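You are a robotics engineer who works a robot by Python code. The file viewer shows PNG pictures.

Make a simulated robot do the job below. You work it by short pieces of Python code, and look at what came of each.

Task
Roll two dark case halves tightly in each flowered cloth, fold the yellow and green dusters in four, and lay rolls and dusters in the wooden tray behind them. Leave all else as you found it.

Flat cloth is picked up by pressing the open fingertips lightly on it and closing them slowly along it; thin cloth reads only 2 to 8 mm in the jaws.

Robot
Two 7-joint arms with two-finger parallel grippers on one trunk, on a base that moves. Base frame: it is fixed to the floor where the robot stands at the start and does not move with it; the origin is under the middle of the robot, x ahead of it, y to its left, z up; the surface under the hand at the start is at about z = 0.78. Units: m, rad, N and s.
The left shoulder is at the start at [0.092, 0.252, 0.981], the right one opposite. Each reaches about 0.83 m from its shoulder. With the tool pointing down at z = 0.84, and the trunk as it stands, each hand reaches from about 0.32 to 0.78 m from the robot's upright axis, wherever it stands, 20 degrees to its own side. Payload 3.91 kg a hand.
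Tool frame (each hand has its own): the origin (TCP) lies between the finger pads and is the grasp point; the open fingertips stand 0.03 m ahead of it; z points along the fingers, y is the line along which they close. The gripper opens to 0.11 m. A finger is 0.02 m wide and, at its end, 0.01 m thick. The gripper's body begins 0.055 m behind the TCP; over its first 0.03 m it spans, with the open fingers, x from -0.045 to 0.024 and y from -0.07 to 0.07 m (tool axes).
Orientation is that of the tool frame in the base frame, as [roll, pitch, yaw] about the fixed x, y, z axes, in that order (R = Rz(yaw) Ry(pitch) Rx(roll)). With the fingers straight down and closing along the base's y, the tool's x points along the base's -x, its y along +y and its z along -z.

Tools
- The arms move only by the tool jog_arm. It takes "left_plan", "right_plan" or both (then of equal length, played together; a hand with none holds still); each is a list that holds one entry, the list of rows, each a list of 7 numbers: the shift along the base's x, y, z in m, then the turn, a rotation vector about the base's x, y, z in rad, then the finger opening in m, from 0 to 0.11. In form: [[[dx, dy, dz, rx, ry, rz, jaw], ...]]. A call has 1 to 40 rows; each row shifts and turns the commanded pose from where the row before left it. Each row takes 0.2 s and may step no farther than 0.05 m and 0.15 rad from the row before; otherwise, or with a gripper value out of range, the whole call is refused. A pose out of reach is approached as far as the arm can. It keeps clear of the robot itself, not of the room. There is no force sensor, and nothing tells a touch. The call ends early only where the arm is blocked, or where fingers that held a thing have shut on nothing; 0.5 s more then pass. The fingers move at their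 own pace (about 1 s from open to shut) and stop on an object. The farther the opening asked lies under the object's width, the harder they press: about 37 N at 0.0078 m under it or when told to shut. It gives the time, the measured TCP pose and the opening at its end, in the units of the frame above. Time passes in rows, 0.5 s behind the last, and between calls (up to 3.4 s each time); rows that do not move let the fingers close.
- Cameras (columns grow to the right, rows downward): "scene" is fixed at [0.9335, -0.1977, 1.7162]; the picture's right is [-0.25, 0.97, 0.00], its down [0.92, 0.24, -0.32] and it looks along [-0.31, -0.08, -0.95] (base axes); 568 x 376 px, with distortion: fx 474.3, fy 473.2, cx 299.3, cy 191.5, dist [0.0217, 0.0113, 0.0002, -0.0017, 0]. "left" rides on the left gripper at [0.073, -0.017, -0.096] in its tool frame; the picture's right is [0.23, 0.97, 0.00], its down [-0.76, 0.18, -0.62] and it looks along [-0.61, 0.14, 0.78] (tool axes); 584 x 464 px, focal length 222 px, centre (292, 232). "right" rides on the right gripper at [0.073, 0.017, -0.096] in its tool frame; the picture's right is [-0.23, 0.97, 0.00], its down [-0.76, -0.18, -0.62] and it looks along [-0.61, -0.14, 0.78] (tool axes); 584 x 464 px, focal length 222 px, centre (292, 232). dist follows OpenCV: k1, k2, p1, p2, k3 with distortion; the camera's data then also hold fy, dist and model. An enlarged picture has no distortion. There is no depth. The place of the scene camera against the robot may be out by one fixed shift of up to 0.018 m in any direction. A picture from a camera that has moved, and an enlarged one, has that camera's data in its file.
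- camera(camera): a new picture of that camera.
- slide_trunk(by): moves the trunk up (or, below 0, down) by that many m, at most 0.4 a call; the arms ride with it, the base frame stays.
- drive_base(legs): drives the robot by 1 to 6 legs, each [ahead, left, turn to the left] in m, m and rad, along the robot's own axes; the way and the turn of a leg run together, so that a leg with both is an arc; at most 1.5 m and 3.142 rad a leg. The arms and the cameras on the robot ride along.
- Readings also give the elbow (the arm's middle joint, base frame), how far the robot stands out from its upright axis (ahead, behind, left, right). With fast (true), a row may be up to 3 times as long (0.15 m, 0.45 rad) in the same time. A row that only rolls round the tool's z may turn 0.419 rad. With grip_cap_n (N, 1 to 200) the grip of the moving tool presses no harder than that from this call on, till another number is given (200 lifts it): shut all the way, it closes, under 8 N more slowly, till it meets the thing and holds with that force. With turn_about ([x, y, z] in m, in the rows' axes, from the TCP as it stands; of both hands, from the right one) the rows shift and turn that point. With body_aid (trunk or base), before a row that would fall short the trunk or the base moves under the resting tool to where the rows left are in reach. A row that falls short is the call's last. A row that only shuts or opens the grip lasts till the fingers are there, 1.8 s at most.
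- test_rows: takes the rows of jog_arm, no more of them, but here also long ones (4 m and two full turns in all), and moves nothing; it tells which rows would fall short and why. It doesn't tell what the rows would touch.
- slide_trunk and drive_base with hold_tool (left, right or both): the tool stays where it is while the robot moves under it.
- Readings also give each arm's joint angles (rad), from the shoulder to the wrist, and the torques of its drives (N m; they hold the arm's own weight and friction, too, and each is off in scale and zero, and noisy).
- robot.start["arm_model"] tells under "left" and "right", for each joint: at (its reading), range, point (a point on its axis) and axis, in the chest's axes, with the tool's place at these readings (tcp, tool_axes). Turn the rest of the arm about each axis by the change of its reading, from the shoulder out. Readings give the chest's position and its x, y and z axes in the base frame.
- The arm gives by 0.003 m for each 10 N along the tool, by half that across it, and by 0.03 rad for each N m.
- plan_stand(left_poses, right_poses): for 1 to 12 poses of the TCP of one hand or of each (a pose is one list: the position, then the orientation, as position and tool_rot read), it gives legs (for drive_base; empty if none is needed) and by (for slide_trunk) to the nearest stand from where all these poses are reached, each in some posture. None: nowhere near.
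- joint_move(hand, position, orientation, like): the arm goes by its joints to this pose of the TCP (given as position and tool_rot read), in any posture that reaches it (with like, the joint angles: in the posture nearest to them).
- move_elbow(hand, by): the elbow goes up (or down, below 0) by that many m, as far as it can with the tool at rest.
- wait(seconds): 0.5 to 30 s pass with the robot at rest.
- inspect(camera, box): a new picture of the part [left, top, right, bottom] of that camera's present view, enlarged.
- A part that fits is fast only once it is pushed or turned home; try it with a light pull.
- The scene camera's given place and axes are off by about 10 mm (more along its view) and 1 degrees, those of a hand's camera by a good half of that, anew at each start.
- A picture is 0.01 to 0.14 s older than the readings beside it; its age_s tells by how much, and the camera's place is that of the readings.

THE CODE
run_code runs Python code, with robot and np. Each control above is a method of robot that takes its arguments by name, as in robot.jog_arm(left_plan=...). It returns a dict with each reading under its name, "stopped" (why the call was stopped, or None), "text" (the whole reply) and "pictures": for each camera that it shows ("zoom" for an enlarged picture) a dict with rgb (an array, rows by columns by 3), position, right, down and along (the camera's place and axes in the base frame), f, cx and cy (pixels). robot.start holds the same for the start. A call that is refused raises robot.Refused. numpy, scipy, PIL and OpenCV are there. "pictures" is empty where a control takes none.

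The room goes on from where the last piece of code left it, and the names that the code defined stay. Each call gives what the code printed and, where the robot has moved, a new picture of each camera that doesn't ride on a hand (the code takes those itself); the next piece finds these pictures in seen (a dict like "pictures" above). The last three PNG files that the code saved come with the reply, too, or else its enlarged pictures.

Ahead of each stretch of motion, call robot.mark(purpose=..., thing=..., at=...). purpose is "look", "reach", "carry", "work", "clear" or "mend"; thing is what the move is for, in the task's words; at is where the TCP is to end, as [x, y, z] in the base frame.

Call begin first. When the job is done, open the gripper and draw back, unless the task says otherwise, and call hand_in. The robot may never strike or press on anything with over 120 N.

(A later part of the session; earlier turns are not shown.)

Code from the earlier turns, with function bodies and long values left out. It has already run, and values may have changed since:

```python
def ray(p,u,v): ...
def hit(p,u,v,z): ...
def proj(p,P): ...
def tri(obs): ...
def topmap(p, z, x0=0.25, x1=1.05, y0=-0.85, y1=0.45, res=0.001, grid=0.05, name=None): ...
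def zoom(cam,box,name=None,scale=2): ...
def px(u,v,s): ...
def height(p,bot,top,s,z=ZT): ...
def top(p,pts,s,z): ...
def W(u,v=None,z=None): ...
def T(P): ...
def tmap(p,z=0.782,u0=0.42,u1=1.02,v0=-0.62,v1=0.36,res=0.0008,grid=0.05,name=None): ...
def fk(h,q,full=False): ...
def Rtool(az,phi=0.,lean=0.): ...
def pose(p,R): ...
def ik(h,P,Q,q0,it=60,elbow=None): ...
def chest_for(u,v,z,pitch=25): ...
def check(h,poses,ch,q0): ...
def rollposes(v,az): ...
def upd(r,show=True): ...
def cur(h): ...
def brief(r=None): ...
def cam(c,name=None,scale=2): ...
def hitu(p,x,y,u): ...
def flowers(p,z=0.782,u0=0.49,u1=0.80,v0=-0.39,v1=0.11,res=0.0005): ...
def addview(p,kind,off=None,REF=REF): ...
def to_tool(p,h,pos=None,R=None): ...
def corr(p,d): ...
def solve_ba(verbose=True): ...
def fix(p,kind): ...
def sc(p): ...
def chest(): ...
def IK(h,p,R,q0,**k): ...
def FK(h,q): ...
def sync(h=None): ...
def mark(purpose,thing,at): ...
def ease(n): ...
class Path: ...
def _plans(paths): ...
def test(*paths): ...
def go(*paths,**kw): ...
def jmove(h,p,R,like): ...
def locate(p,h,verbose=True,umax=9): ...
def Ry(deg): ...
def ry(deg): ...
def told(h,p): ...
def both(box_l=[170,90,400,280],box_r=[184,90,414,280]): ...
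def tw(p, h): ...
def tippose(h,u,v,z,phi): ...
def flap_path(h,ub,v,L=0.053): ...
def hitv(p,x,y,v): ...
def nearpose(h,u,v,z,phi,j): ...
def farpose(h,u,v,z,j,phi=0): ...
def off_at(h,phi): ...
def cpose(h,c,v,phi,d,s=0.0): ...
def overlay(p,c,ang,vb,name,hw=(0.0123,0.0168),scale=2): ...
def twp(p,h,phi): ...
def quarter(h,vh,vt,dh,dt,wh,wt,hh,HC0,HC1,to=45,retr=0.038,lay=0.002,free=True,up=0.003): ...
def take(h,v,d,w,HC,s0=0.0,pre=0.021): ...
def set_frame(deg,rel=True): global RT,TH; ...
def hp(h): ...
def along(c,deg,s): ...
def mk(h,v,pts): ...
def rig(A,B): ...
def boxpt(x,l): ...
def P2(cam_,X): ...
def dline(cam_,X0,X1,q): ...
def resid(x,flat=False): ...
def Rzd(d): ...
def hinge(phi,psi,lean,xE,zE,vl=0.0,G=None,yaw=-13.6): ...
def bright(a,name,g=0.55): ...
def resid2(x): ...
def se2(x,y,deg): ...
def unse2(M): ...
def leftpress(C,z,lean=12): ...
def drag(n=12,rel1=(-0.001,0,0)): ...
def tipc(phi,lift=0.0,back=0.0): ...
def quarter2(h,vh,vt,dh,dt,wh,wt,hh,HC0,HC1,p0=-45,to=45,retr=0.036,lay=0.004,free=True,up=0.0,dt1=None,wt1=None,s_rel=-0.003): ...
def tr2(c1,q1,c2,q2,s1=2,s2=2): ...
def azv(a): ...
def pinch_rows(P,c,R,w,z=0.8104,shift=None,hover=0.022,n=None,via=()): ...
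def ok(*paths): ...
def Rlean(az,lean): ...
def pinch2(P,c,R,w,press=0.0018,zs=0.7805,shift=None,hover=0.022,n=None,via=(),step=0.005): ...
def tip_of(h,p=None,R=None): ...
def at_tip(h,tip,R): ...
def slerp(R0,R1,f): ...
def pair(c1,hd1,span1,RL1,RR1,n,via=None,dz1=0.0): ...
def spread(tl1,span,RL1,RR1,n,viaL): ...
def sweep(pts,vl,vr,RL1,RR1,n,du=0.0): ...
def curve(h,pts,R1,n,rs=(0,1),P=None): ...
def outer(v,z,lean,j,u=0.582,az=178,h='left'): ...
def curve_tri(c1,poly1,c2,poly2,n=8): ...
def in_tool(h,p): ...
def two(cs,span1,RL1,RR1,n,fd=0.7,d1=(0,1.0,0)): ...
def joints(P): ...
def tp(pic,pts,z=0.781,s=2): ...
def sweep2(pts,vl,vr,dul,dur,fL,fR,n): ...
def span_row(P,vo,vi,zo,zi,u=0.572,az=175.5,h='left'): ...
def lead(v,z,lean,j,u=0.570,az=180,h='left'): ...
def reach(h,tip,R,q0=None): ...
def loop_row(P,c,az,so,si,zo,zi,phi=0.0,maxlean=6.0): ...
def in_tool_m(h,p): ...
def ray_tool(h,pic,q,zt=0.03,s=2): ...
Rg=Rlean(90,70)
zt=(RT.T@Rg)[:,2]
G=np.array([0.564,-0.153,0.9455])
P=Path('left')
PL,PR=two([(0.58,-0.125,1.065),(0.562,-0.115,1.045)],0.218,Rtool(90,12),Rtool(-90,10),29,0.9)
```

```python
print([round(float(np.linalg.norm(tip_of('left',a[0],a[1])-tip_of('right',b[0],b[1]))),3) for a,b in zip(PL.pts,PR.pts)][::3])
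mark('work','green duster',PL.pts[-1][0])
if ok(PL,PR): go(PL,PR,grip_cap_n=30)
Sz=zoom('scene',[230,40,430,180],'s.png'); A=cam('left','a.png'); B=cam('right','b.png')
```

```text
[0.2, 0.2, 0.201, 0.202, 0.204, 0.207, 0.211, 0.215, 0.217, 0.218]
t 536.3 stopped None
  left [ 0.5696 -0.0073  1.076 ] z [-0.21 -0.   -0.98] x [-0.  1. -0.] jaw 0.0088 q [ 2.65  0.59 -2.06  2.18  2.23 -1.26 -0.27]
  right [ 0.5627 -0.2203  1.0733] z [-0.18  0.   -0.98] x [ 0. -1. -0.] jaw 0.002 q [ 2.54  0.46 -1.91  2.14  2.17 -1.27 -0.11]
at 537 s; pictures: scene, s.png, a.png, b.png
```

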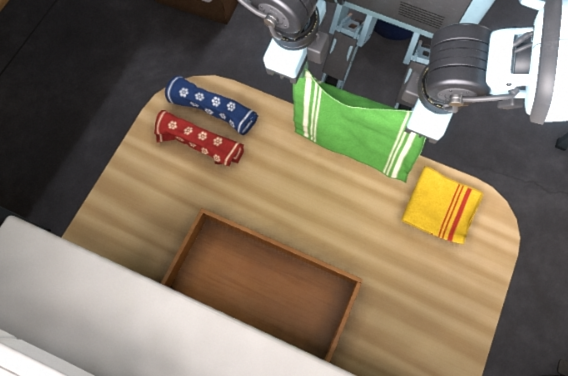

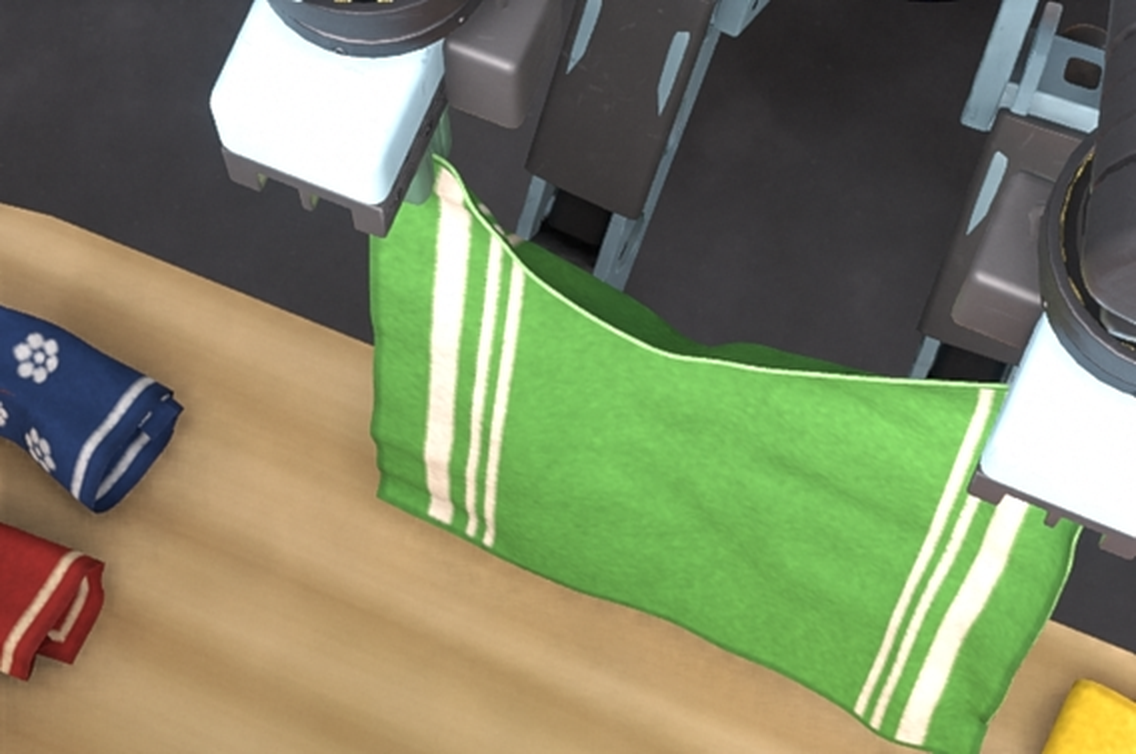

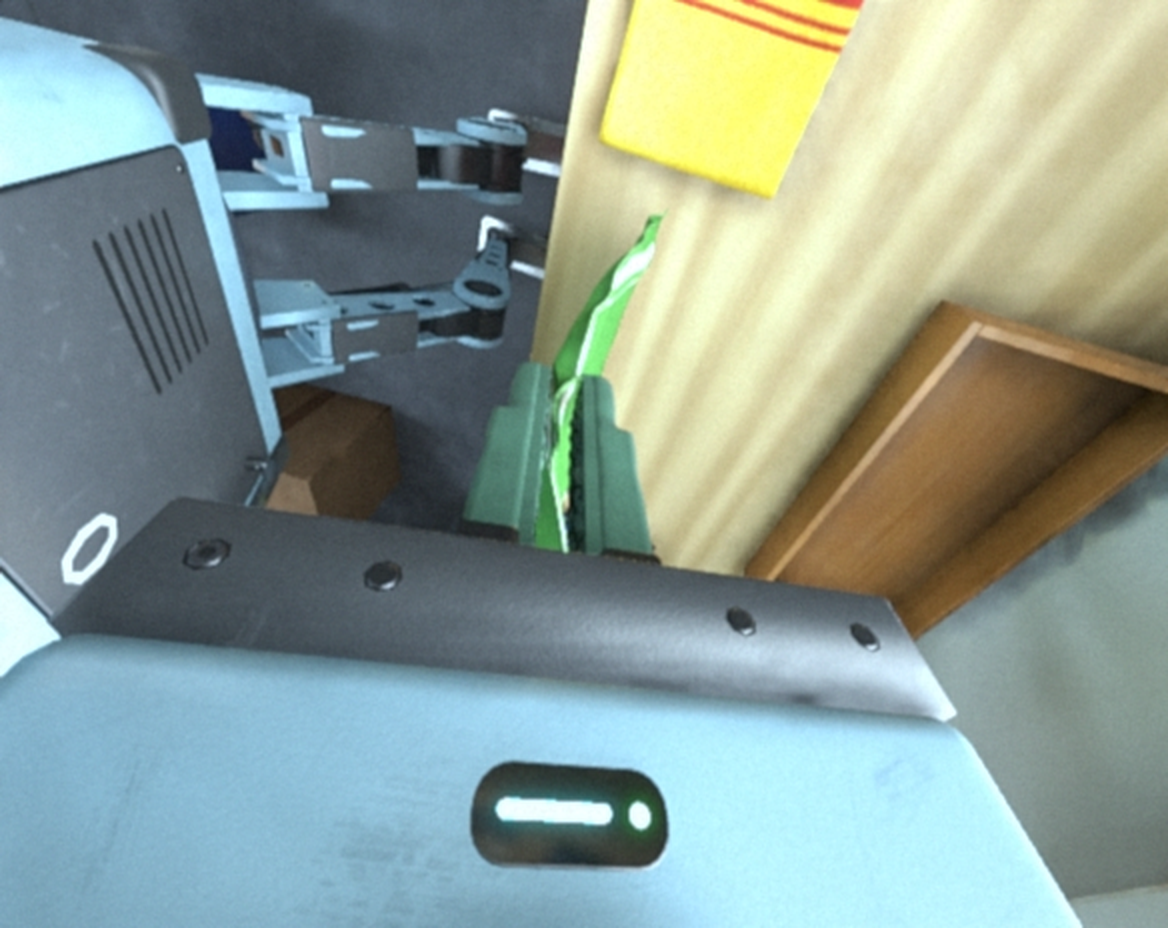

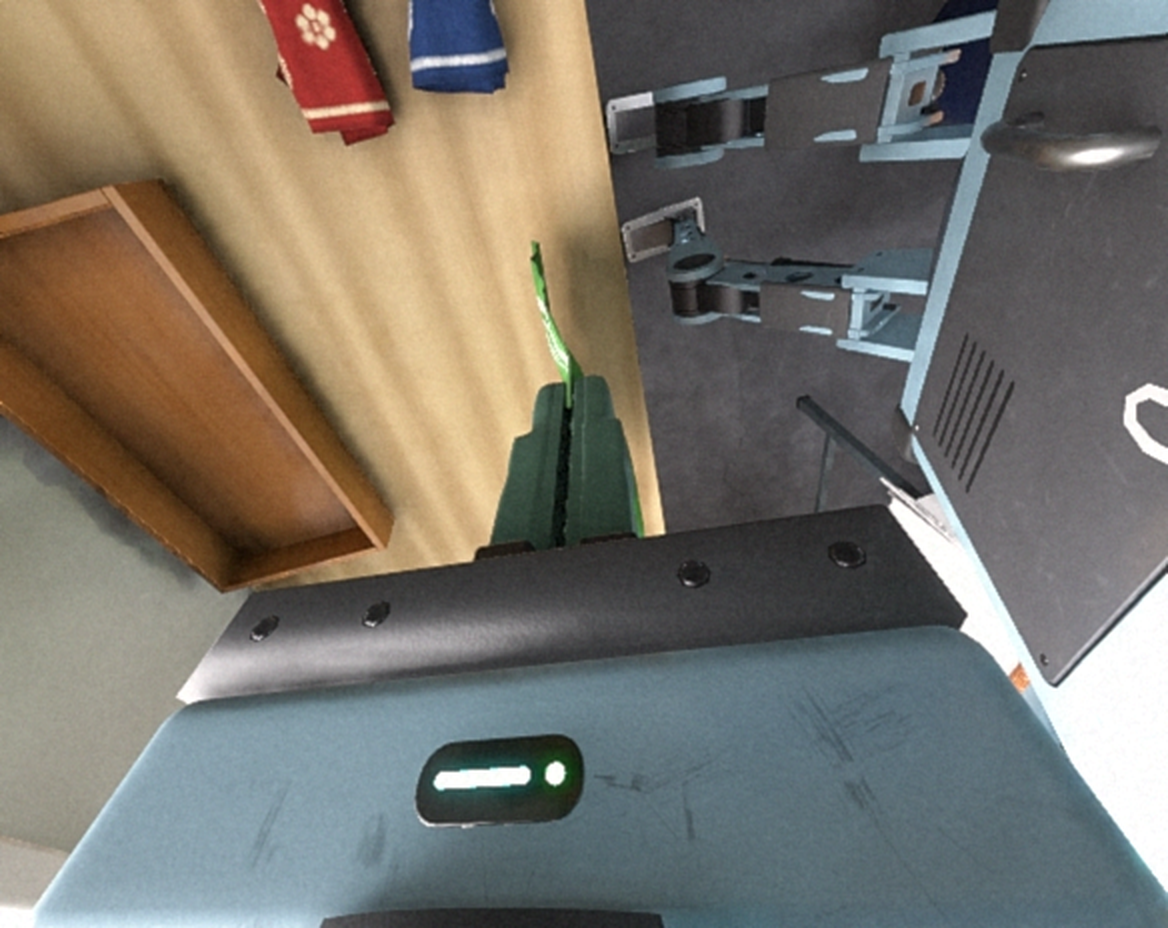

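```python
PL,PR=sweep([(0.575,1.012),(0.625,0.975),(0.685,0.93),(0.745,0.888)],-0.001,-0.232,Rtool(90,5),Rtool(-90,5),18)
mark('work','green duster',PL.pts[-1][0])
if ok(PL,PR): go(PL,PR)
Sz=zoom('scene',[230,90,430,240],'s.png'); A=cam('left','a.png'); B=cam('right','b.png')
```

```text
dev right [-0.0017  0.0007  0.    ] 0.008
t 541.2 stopped None
  left [ 0.7495 -0.0024  0.9193] z [-0.09 -0.   -1.  ] x [ 0.  1. -0.] jaw 0.0088 q [ 2.22  0.4  -2.19  1.57  1.93 -1.12 -0.58]
  right [ 0.7425 -0.2277  0.9167] z [-0.09  0.   -1.  ] x [ 0. -1. -0.] jaw 0.002 q [ 2.16  0.3  -2.1   1.52  1.9  -1.16 -0.5 ]
at 541 s; pictures: scene, s.png, a.png, b.png
```

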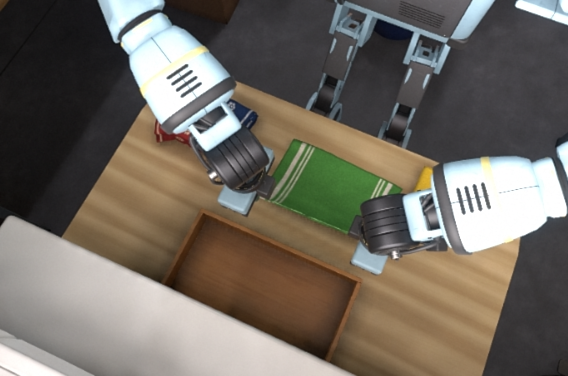

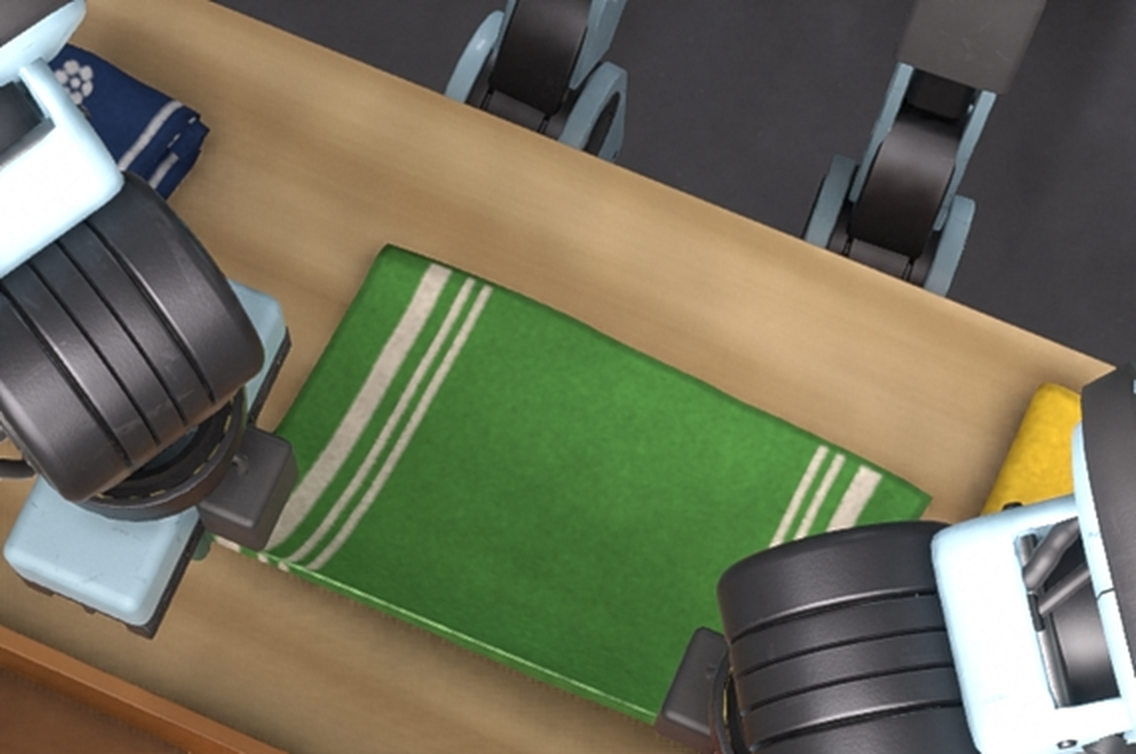

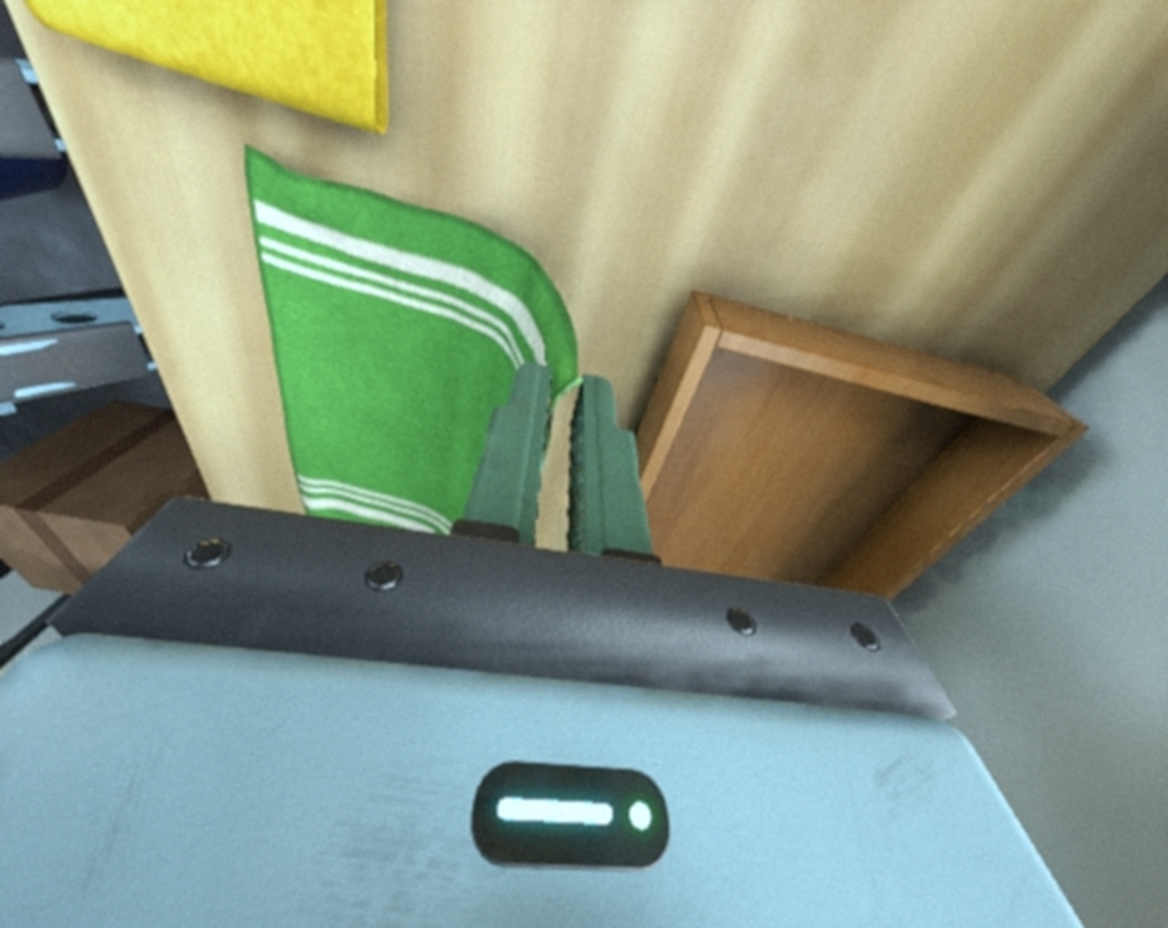

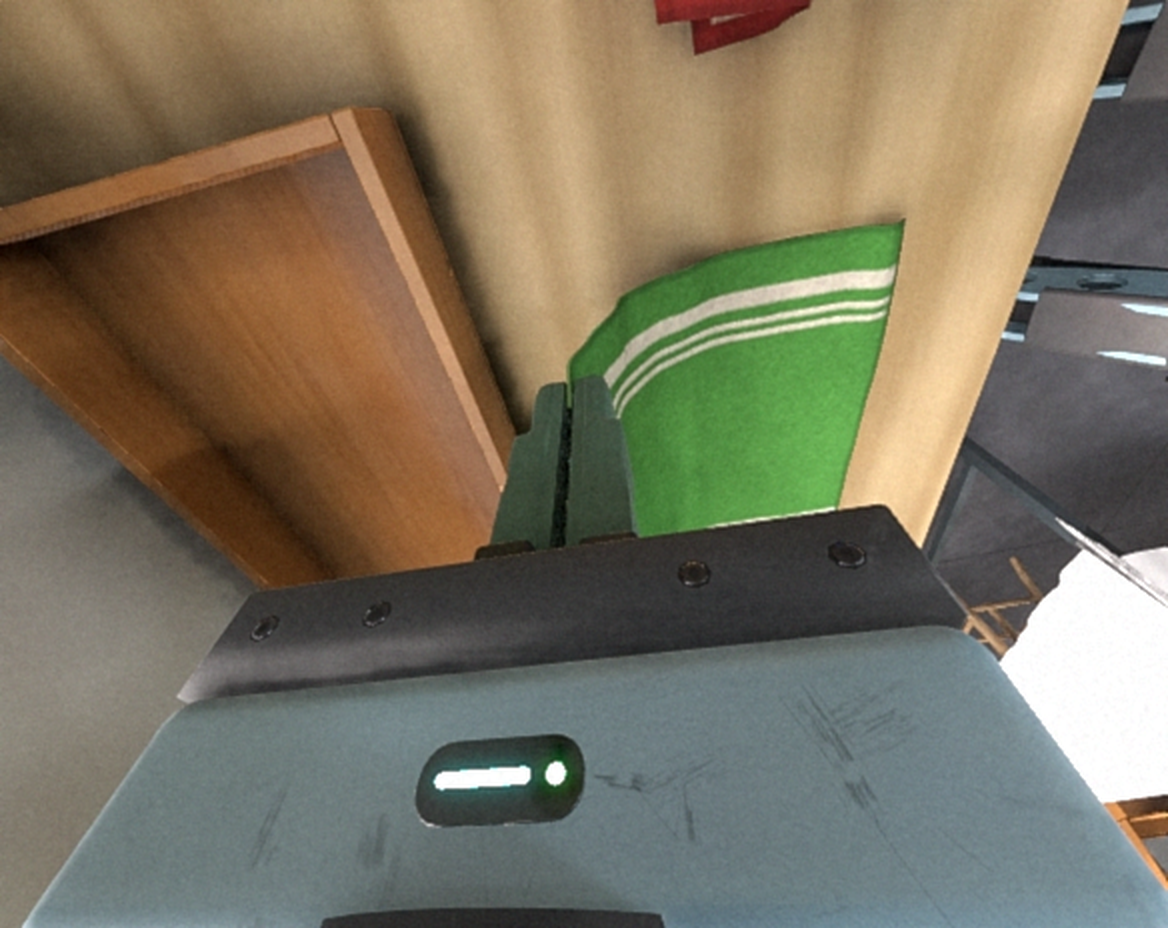

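```python
print('scene hem',tp(Sz,[(386,244),(932,497)],0.782), 'stripe',tp(Sz,[(440,264),(872,468)],0.782))
print('left cam',tp(A,[(247,146),(280,172),(370,193),(255,211),(262,257),(299,480),(305,510)],0.782))
print('right cam',tp(B,[(904,219),(800,236),(720,255),(895,276),(886,317),(838,510)],0.782))
Az=zoom('left',[240,160,320,260],'a.png'); Bz=zoom('right',[245,160,325,260],'b.png'); bright(Az,'a.png'); bright(Bz,'b.png')
```

```text
scene hem [[ 0.5601 -0.2278  0.782 ]
 [ 0.572   0.0269  0.782 ]] stripe [[ 0.5592 -0.2028  0.782 ]
 [ 0.5703 -0.0004  0.782 ]]
left cam [[ 0.573   0.0231  0.782 ]
 [ 0.5864  0.0162  0.782 ]
 [ 0.6283  0.0178  0.782 ]
 [ 0.5706 -0.0041  0.782 ]
 [ 0.5694 -0.0261  0.782 ]
 [ 0.5628 -0.1854  0.782 ]
 [ 0.5623 -0.2173  0.782 ]]
right cam [[ 0.5677 -0.2232  0.782 ]
 [ 0.6193 -0.2281  0.782 ]
 [ 0.6591 -0.2292  0.782 ]
 [ 0.5664 -0.1953  0.782 ]
 [ 0.5669 -0.1728  0.782 ]
 [ 0.5742 -0.019   0.782 ]]
at 541 s; pictures: a.png, b.png
```

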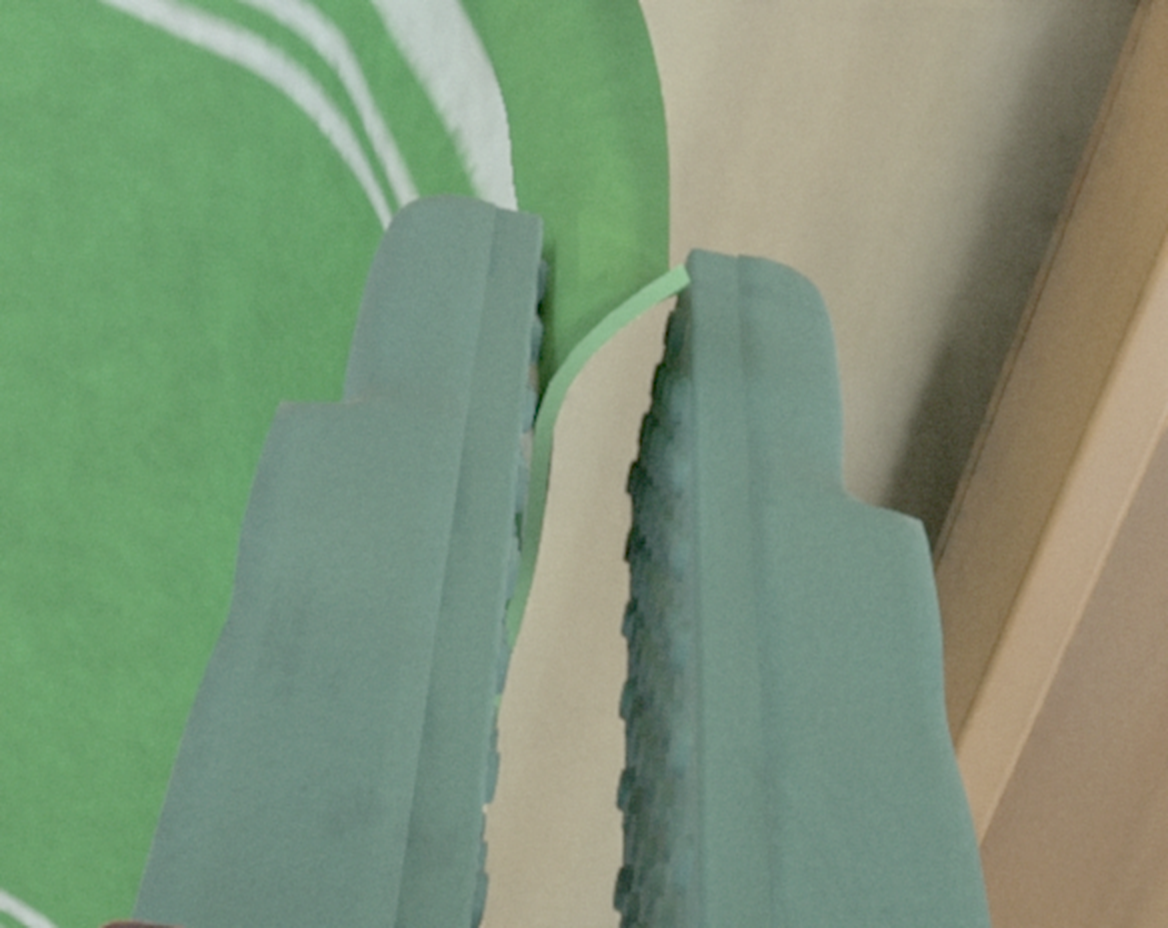

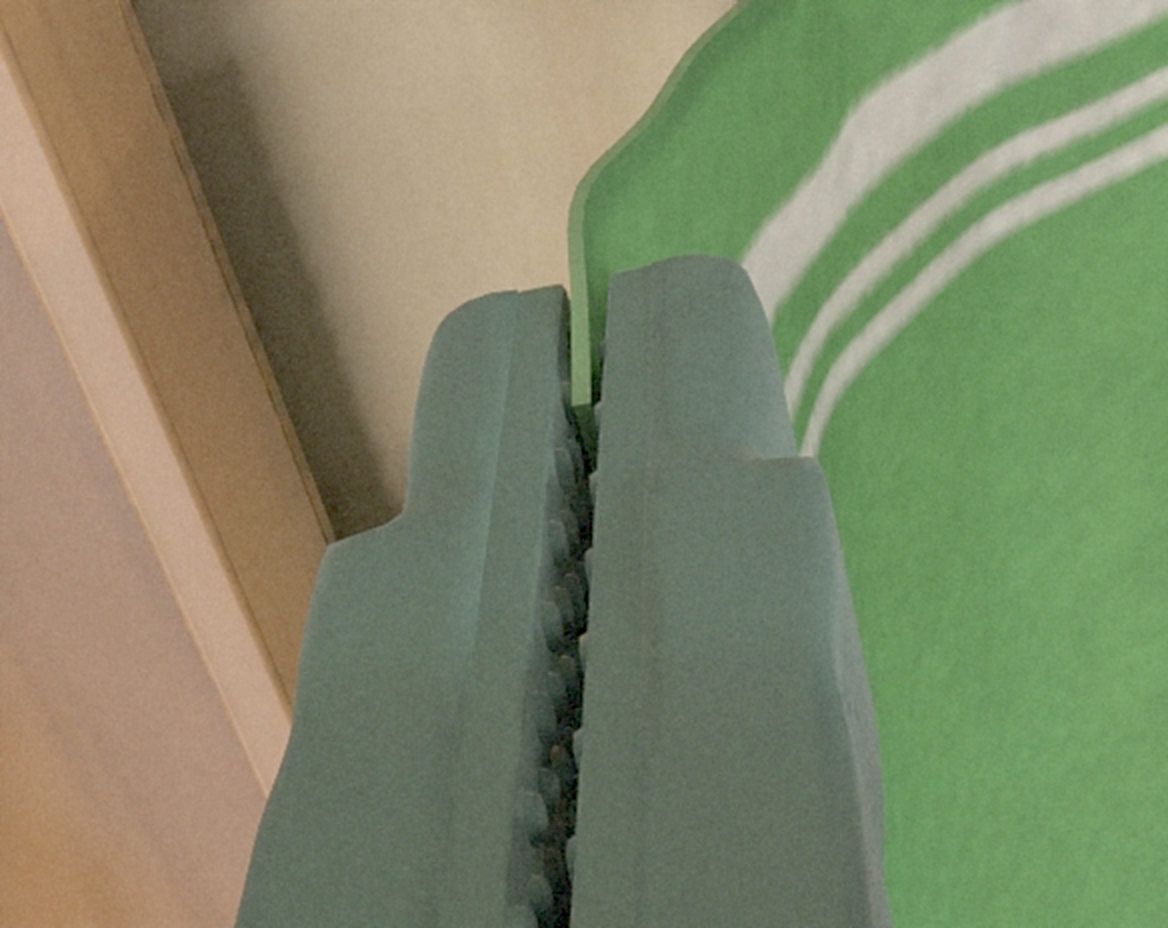

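```python
fL=lambda s: Rtool(90,5-40*min(1,s*1.15)); fR=lambda s: Rtool(-90,5-40*min(1,s*1.15))
PL,PR=sweep2([(0.700,0.884),(0.660,0.861),(0.626,0.829),(0.6025,0.797)],0.013,-0.212,0.0105,-0.0105,fL,fR,18)
mark('work','green duster',PL.pts[-1][0])
print(joints(PL)[-1],joints(PR)[-1])
if ok(PL,PR): go(PL,PR)
Sz=zoom('scene',[230,100,430,250],'s.png'); A=cam('left','a.png'); B=cam('right','b.png')
```

```text
(array([ 0.89,  0.73, -1.28,  2.35,  0.09, -1.62, -0.21]), 0.0, 0.16) (array([ 1.06,  0.46, -1.54,  2.27,  0.08, -1.8 , -0.01]), 0.0, 0.2)
t 545.4 stopped None
  left [0.5968 0.0112 0.8226] z [ 0.57 -0.   -0.82] x [ 0.  1. -0.] jaw 0.0085 q [ 1.77  0.6  -2.22  2.36  0.32 -1.47  0.52]
  right [ 0.5704 -0.2077  0.8205] z [ 0.57  0.   -0.82] x [ 0. -1. -0.] jaw 0.002 q [ 1.89  0.15 -2.31  2.27  0.54 -1.51  0.85]
at 545 s; pictures: scene, s.png, a.png, b.png
```

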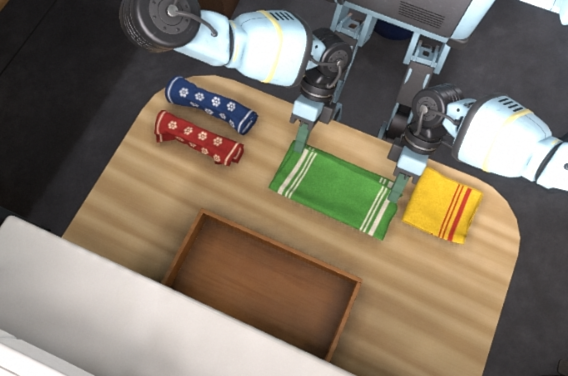

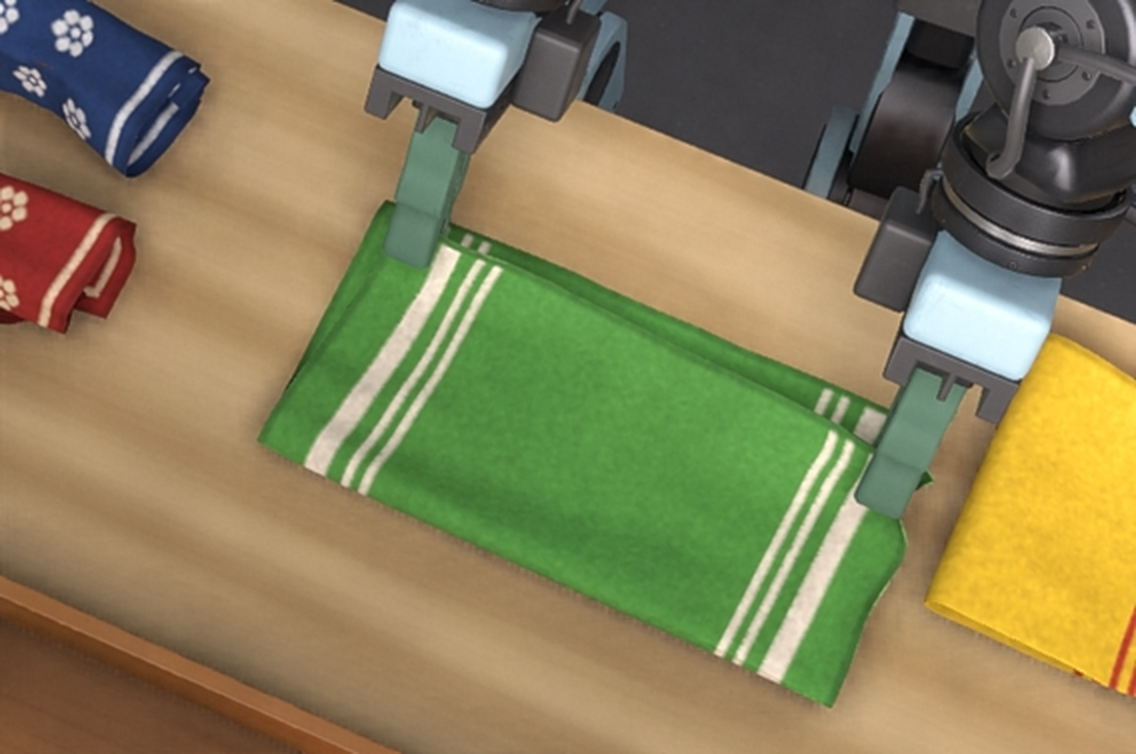

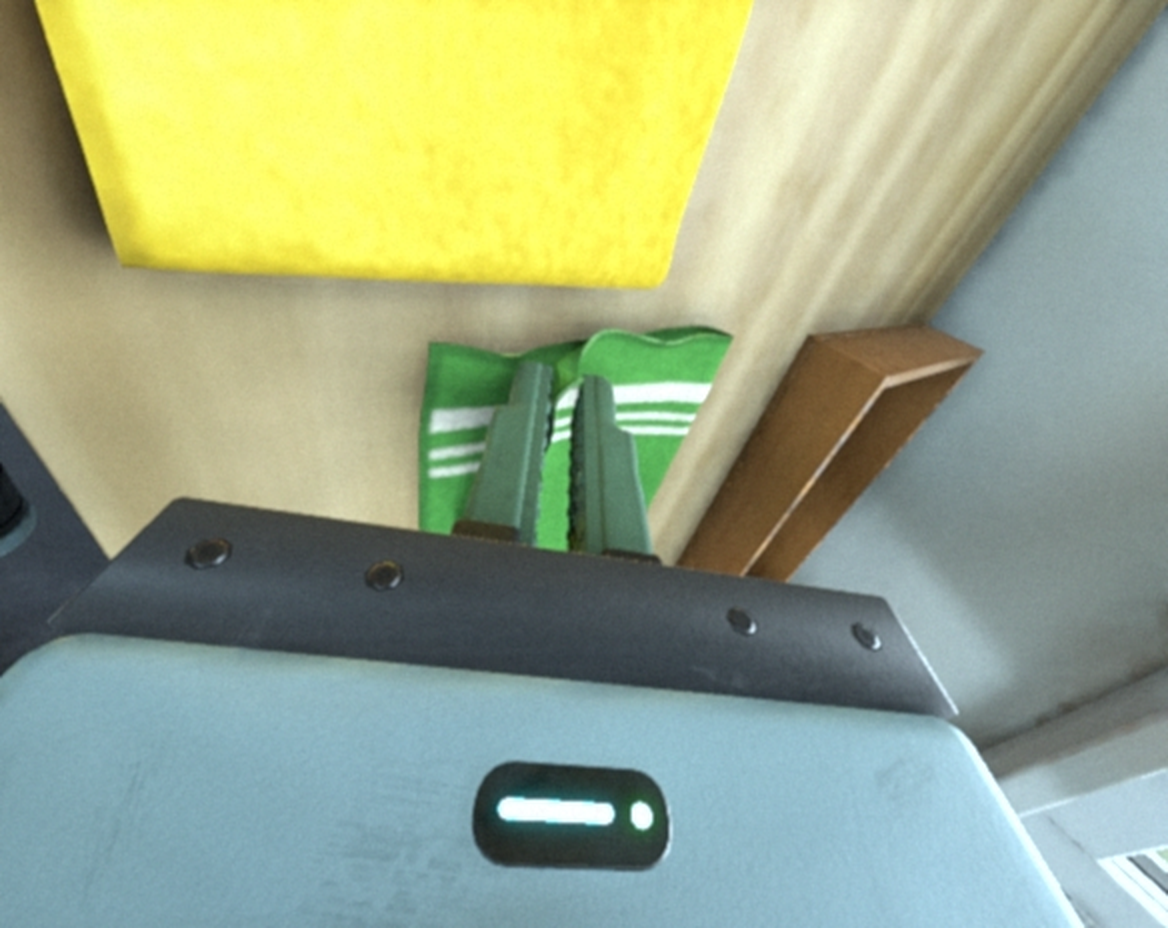

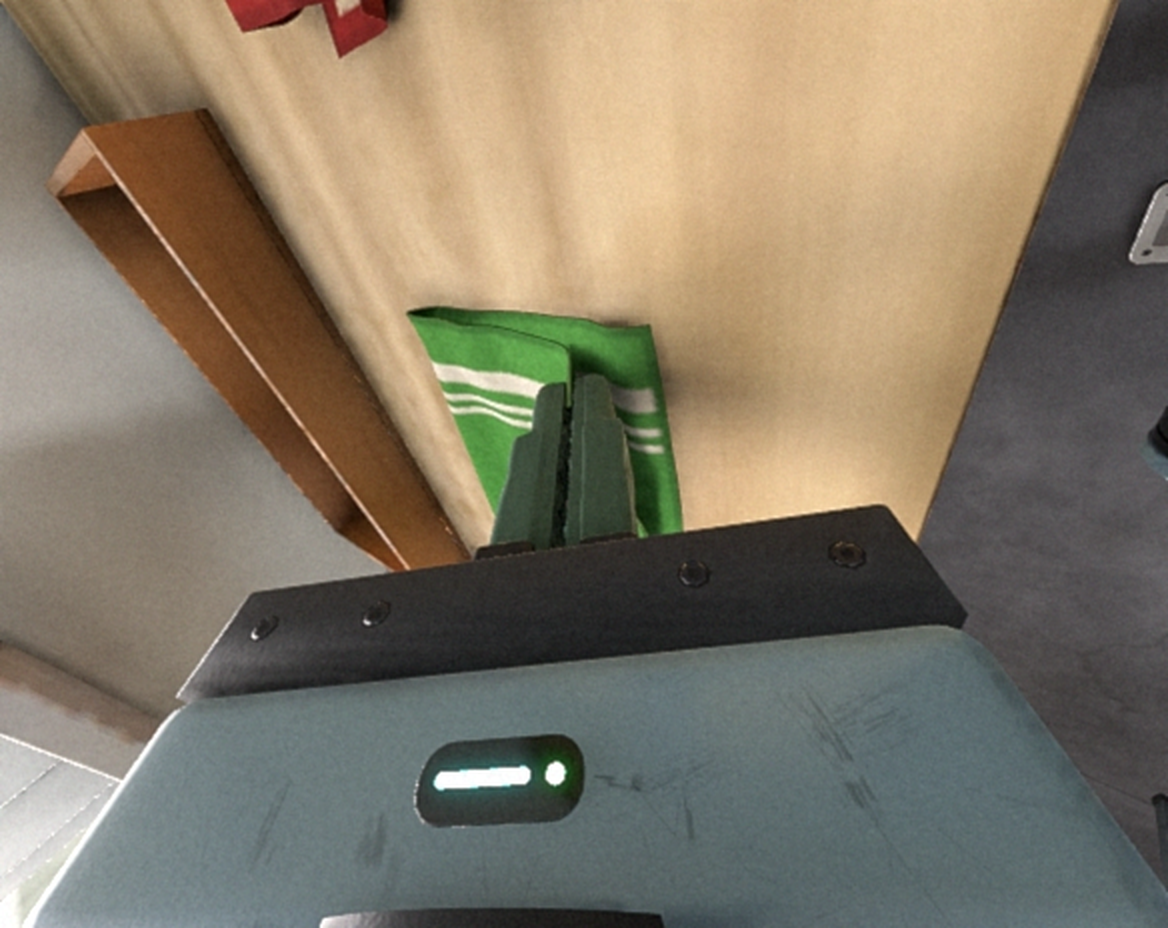

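```python
print('scene hem',tp(Sz,[(388,200),(660,312),(932,480)],0.782))
print('scene top edge',tp(Sz,[(660,338),(750,375),(590,305)],0.79),tp(Sz,[(660,338)],0.785))
print('scene fold',tp(Sz,[(258,440),(540,573),(832,707)],0.785))
print('left cam hem, fold',tp(A,[(429,343),(731,336)],0.783))
print('right cam hem, fold',tp(B,[(650,325),(408,312)],0.783))
print('right upper edge',tr2(B,(567,347),Sz,(383,255)),tr2(B,(505,327),Sz,(335,320)))
print('left upper edge',tr2(A,(605,330),Sz,(906,545)))
```

```text
scene hem [[ 0.5623 -0.226   0.782 ]
 [ 0.5624 -0.0993  0.782 ]
 [ 0.5856  0.0318  0.782 ]]
scene top edge [[ 0.5766 -0.0943  0.79  ]
 [ 0.5765 -0.0539  0.79  ]
 [ 0.5749 -0.1269  0.79  ]] [[ 0.5746 -0.0947  0.785 ]]
scene fold [[ 0.685  -0.2294  0.785 ]
 [ 0.6897 -0.1001  0.785 ]
 [ 0.693   0.0282  0.785 ]]
left cam hem, fold [[0.5682 0.0284 0.783 ]
 [0.7025 0.0234 0.783 ]]
right cam hem, fold [[ 0.567  -0.2282  0.783 ]
 [ 0.6876 -0.2296  0.783 ]]
right upper edge (array([ 0.5921, -0.2193,  0.7903]), [0.0042, 0.0042]) (array([ 0.6244, -0.2246,  0.7858]), [0.0021, 0.0021])
left upper edge (array([0.6202, 0.0323, 0.7911]), [0.0013, 0.0013])
at 545 s; pictures: none, as the robot has not moved
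```

```python
PL,PR=Path('left'),Path('right')
for P,az in ((PL,90),(PR,-90)):
    t=tip_of(P.h)+np.array([-0.006,0,-0.002]); R=P.R
    P.add(*at_tip(P.h,t,R)); P.add(*at_tip(P.h,t,R),j=0.018); P.hold(1)
    for du,dz,phi in ((-0.007,0.002,-35),(-0.016,0.008,-35),(-0.023,0.02,-31),(-0.025,0.04,-24),(-0.02,0.062,-17)):
        P.add(*at_tip(P.h,t+np.array([du,0,dz]),Rtool(az,phi)))
mark('clear','green duster',PL.pts[-1][0])
if ok(PL,PR): go(PL,PR)
Sz=zoom('scene',[250,110,500,270],'s.png'); A=cam('left','a.png'); B=cam('right','b.png')
```

```text
dev left [-0.0016 -0.0003  0.0012] 0.004
  dev right [-0.0016  0.0007  0.0006] 0.005
t 547.9 stopped None
  left [0.5789 0.0116 0.8875] z [ 0.29 -0.   -0.96] x [ 0.  1. -0.] jaw 0.0186 q [ 1.95  0.69 -2.03  2.44  0.91 -1.36  0.31]
  right [ 0.5522 -0.2077  0.8851] z [ 0.29  0.   -0.96] x [ 0. -1. -0.] jaw 0.0179 q [ 2.04  0.29 -2.09  2.36  1.01 -1.33  0.61]
at 548 s; pictures: scene, s.png, a.png, b.png
```

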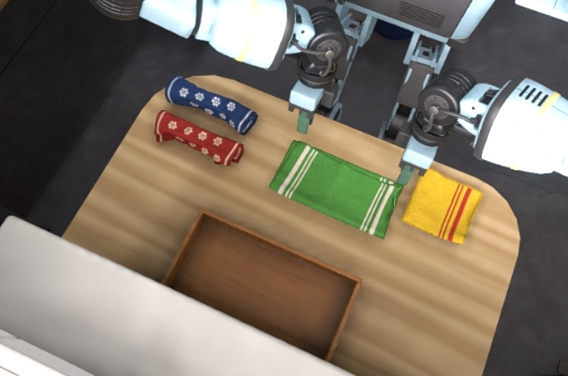

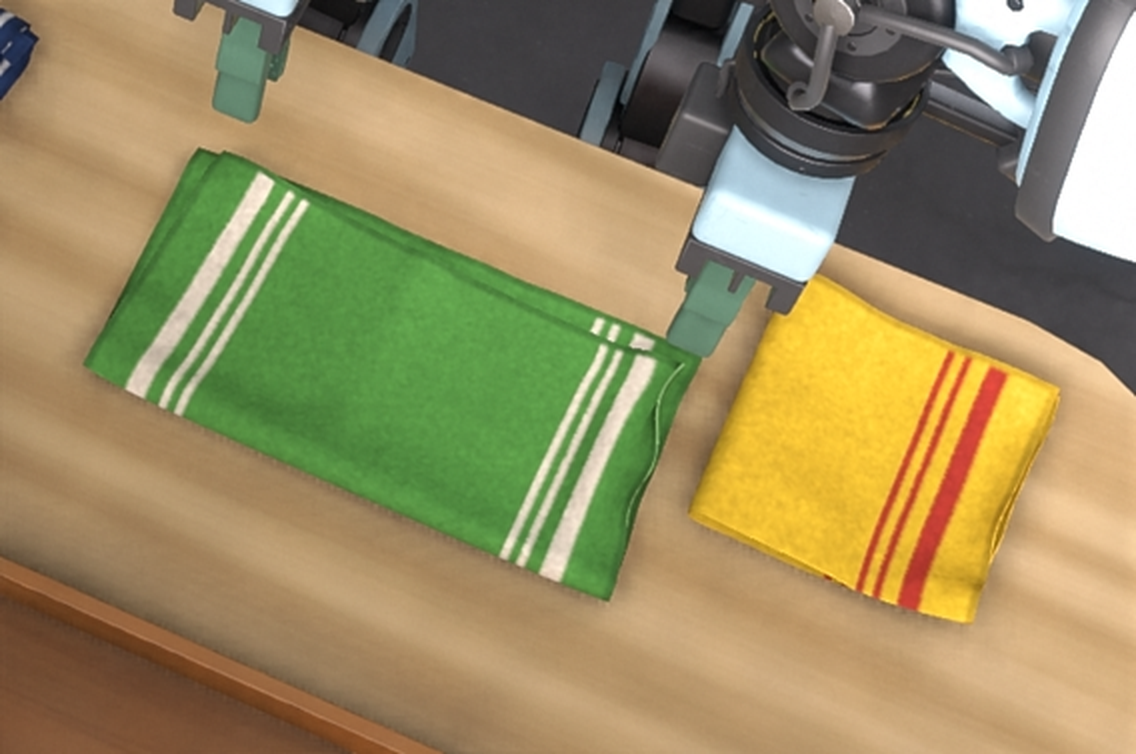

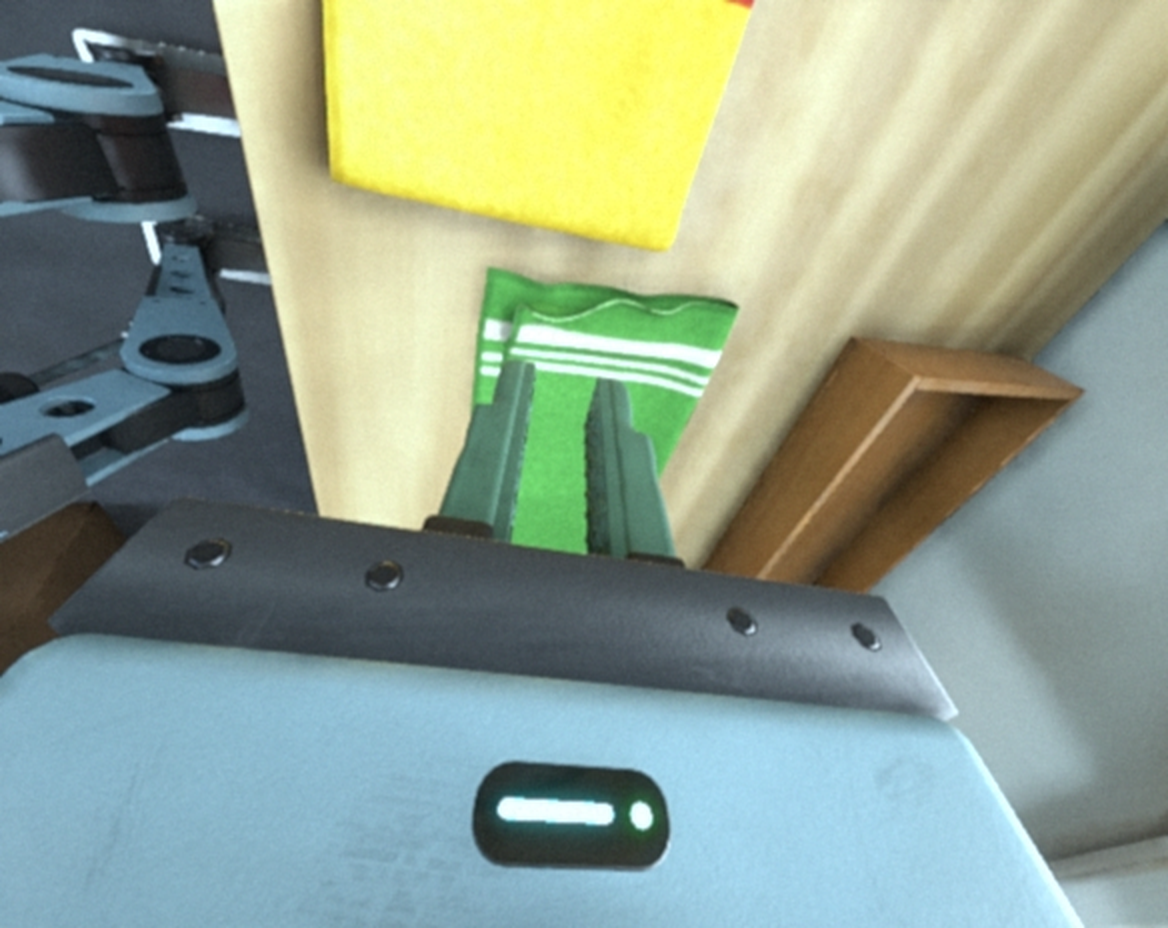

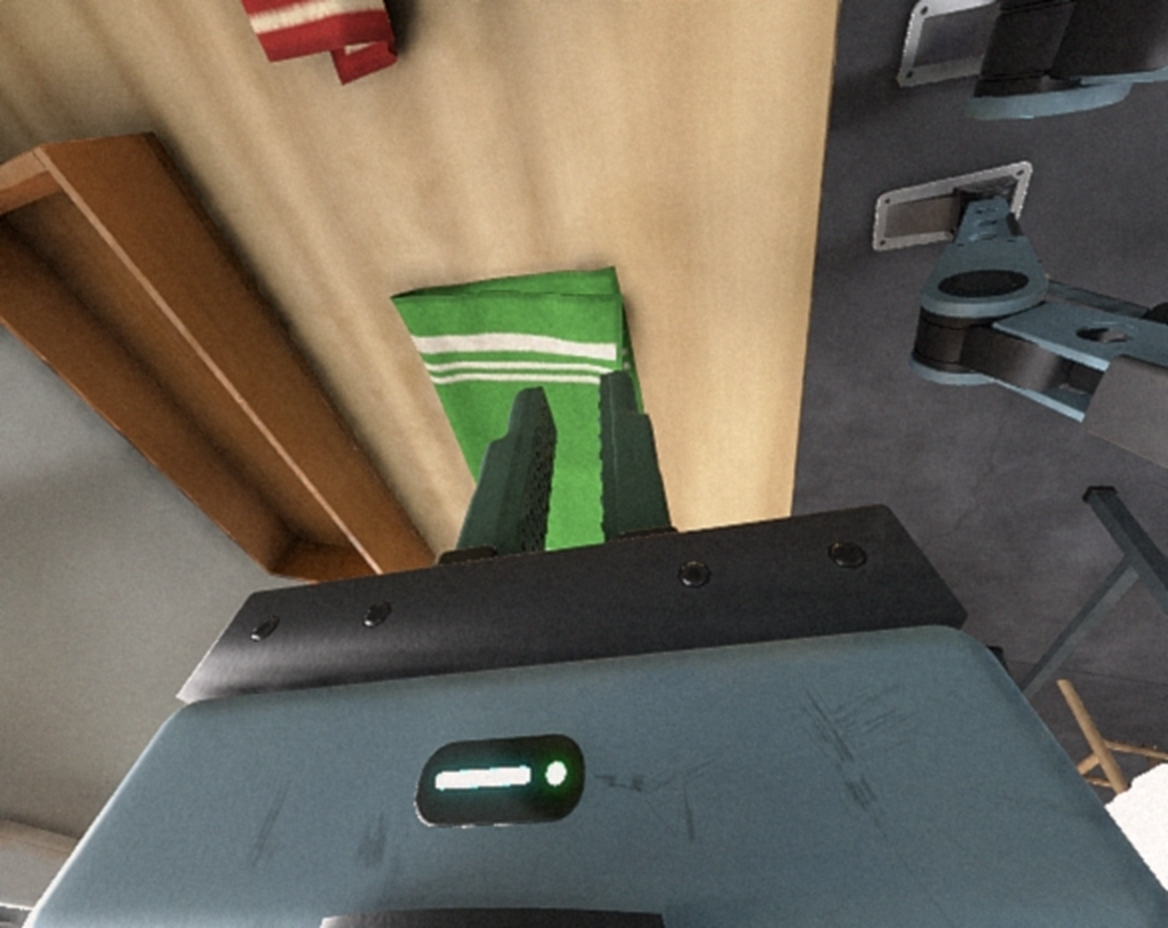

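```python
print('yellow scene',tp(Sz,[(692,517),(775,315),(820,278),(1059,388),(972,622)],0.787))
print('yellow left cam fold',tp(A,[(333,180),(500,218),(668,250)],0.784), 'near edge',tp(A,[(323,10)],0.784),'far',tp(A,[(750,10)],0.784))
print('green scene',tp(Sz,[(200,148),(222,152),(85,364),(608,600),(700,360),(683,366)],0.783))
print('green right cam',tp(B,[(614,267),(617,294),(500,283),(500,292),(391,297)],0.783))
print(Sz['rgb'].shape)
Y=zoom('scene',[395,160,495,250],'s.png'); Ya=zoom('left',[140,20,390,170],'a.png'); bright(Ya,'a.png',1.3)
```

```text
yellow scene [[0.6388 0.0489 0.787 ]
 [0.5329 0.0503 0.787 ]
 [0.5072 0.0632 0.787 ]
 [0.5135 0.1798 0.787 ]
 [0.6332 0.1772 0.787 ]]
yellow left cam fold [[0.5118 0.0477 0.784 ]
 [0.5678 0.0459 0.784 ]
 [0.6423 0.0459 0.784 ]] near edge [[0.5136 0.0892 0.784 ]] far [[0.6437 0.1233 0.784 ]]
green scene [[ 0.5631 -0.2261  0.783 ]
 [ 0.5607 -0.2157  0.783 ]
 [ 0.6833 -0.2292  0.783 ]
 [ 0.6883  0.0286  0.783 ]
 [ 0.566   0.0268  0.783 ]
 [ 0.5719  0.0207  0.783 ]]
green right cam [[ 0.5647 -0.2271  0.783 ]
 [ 0.5655 -0.2157  0.783 ]
 [ 0.62   -0.2278  0.783 ]
 [ 0.6215 -0.2238  0.783 ]
 [ 0.6844 -0.2292  0.783 ]]
(377, 568, 3)
at 548 s; pictures: s.png, a.png
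```

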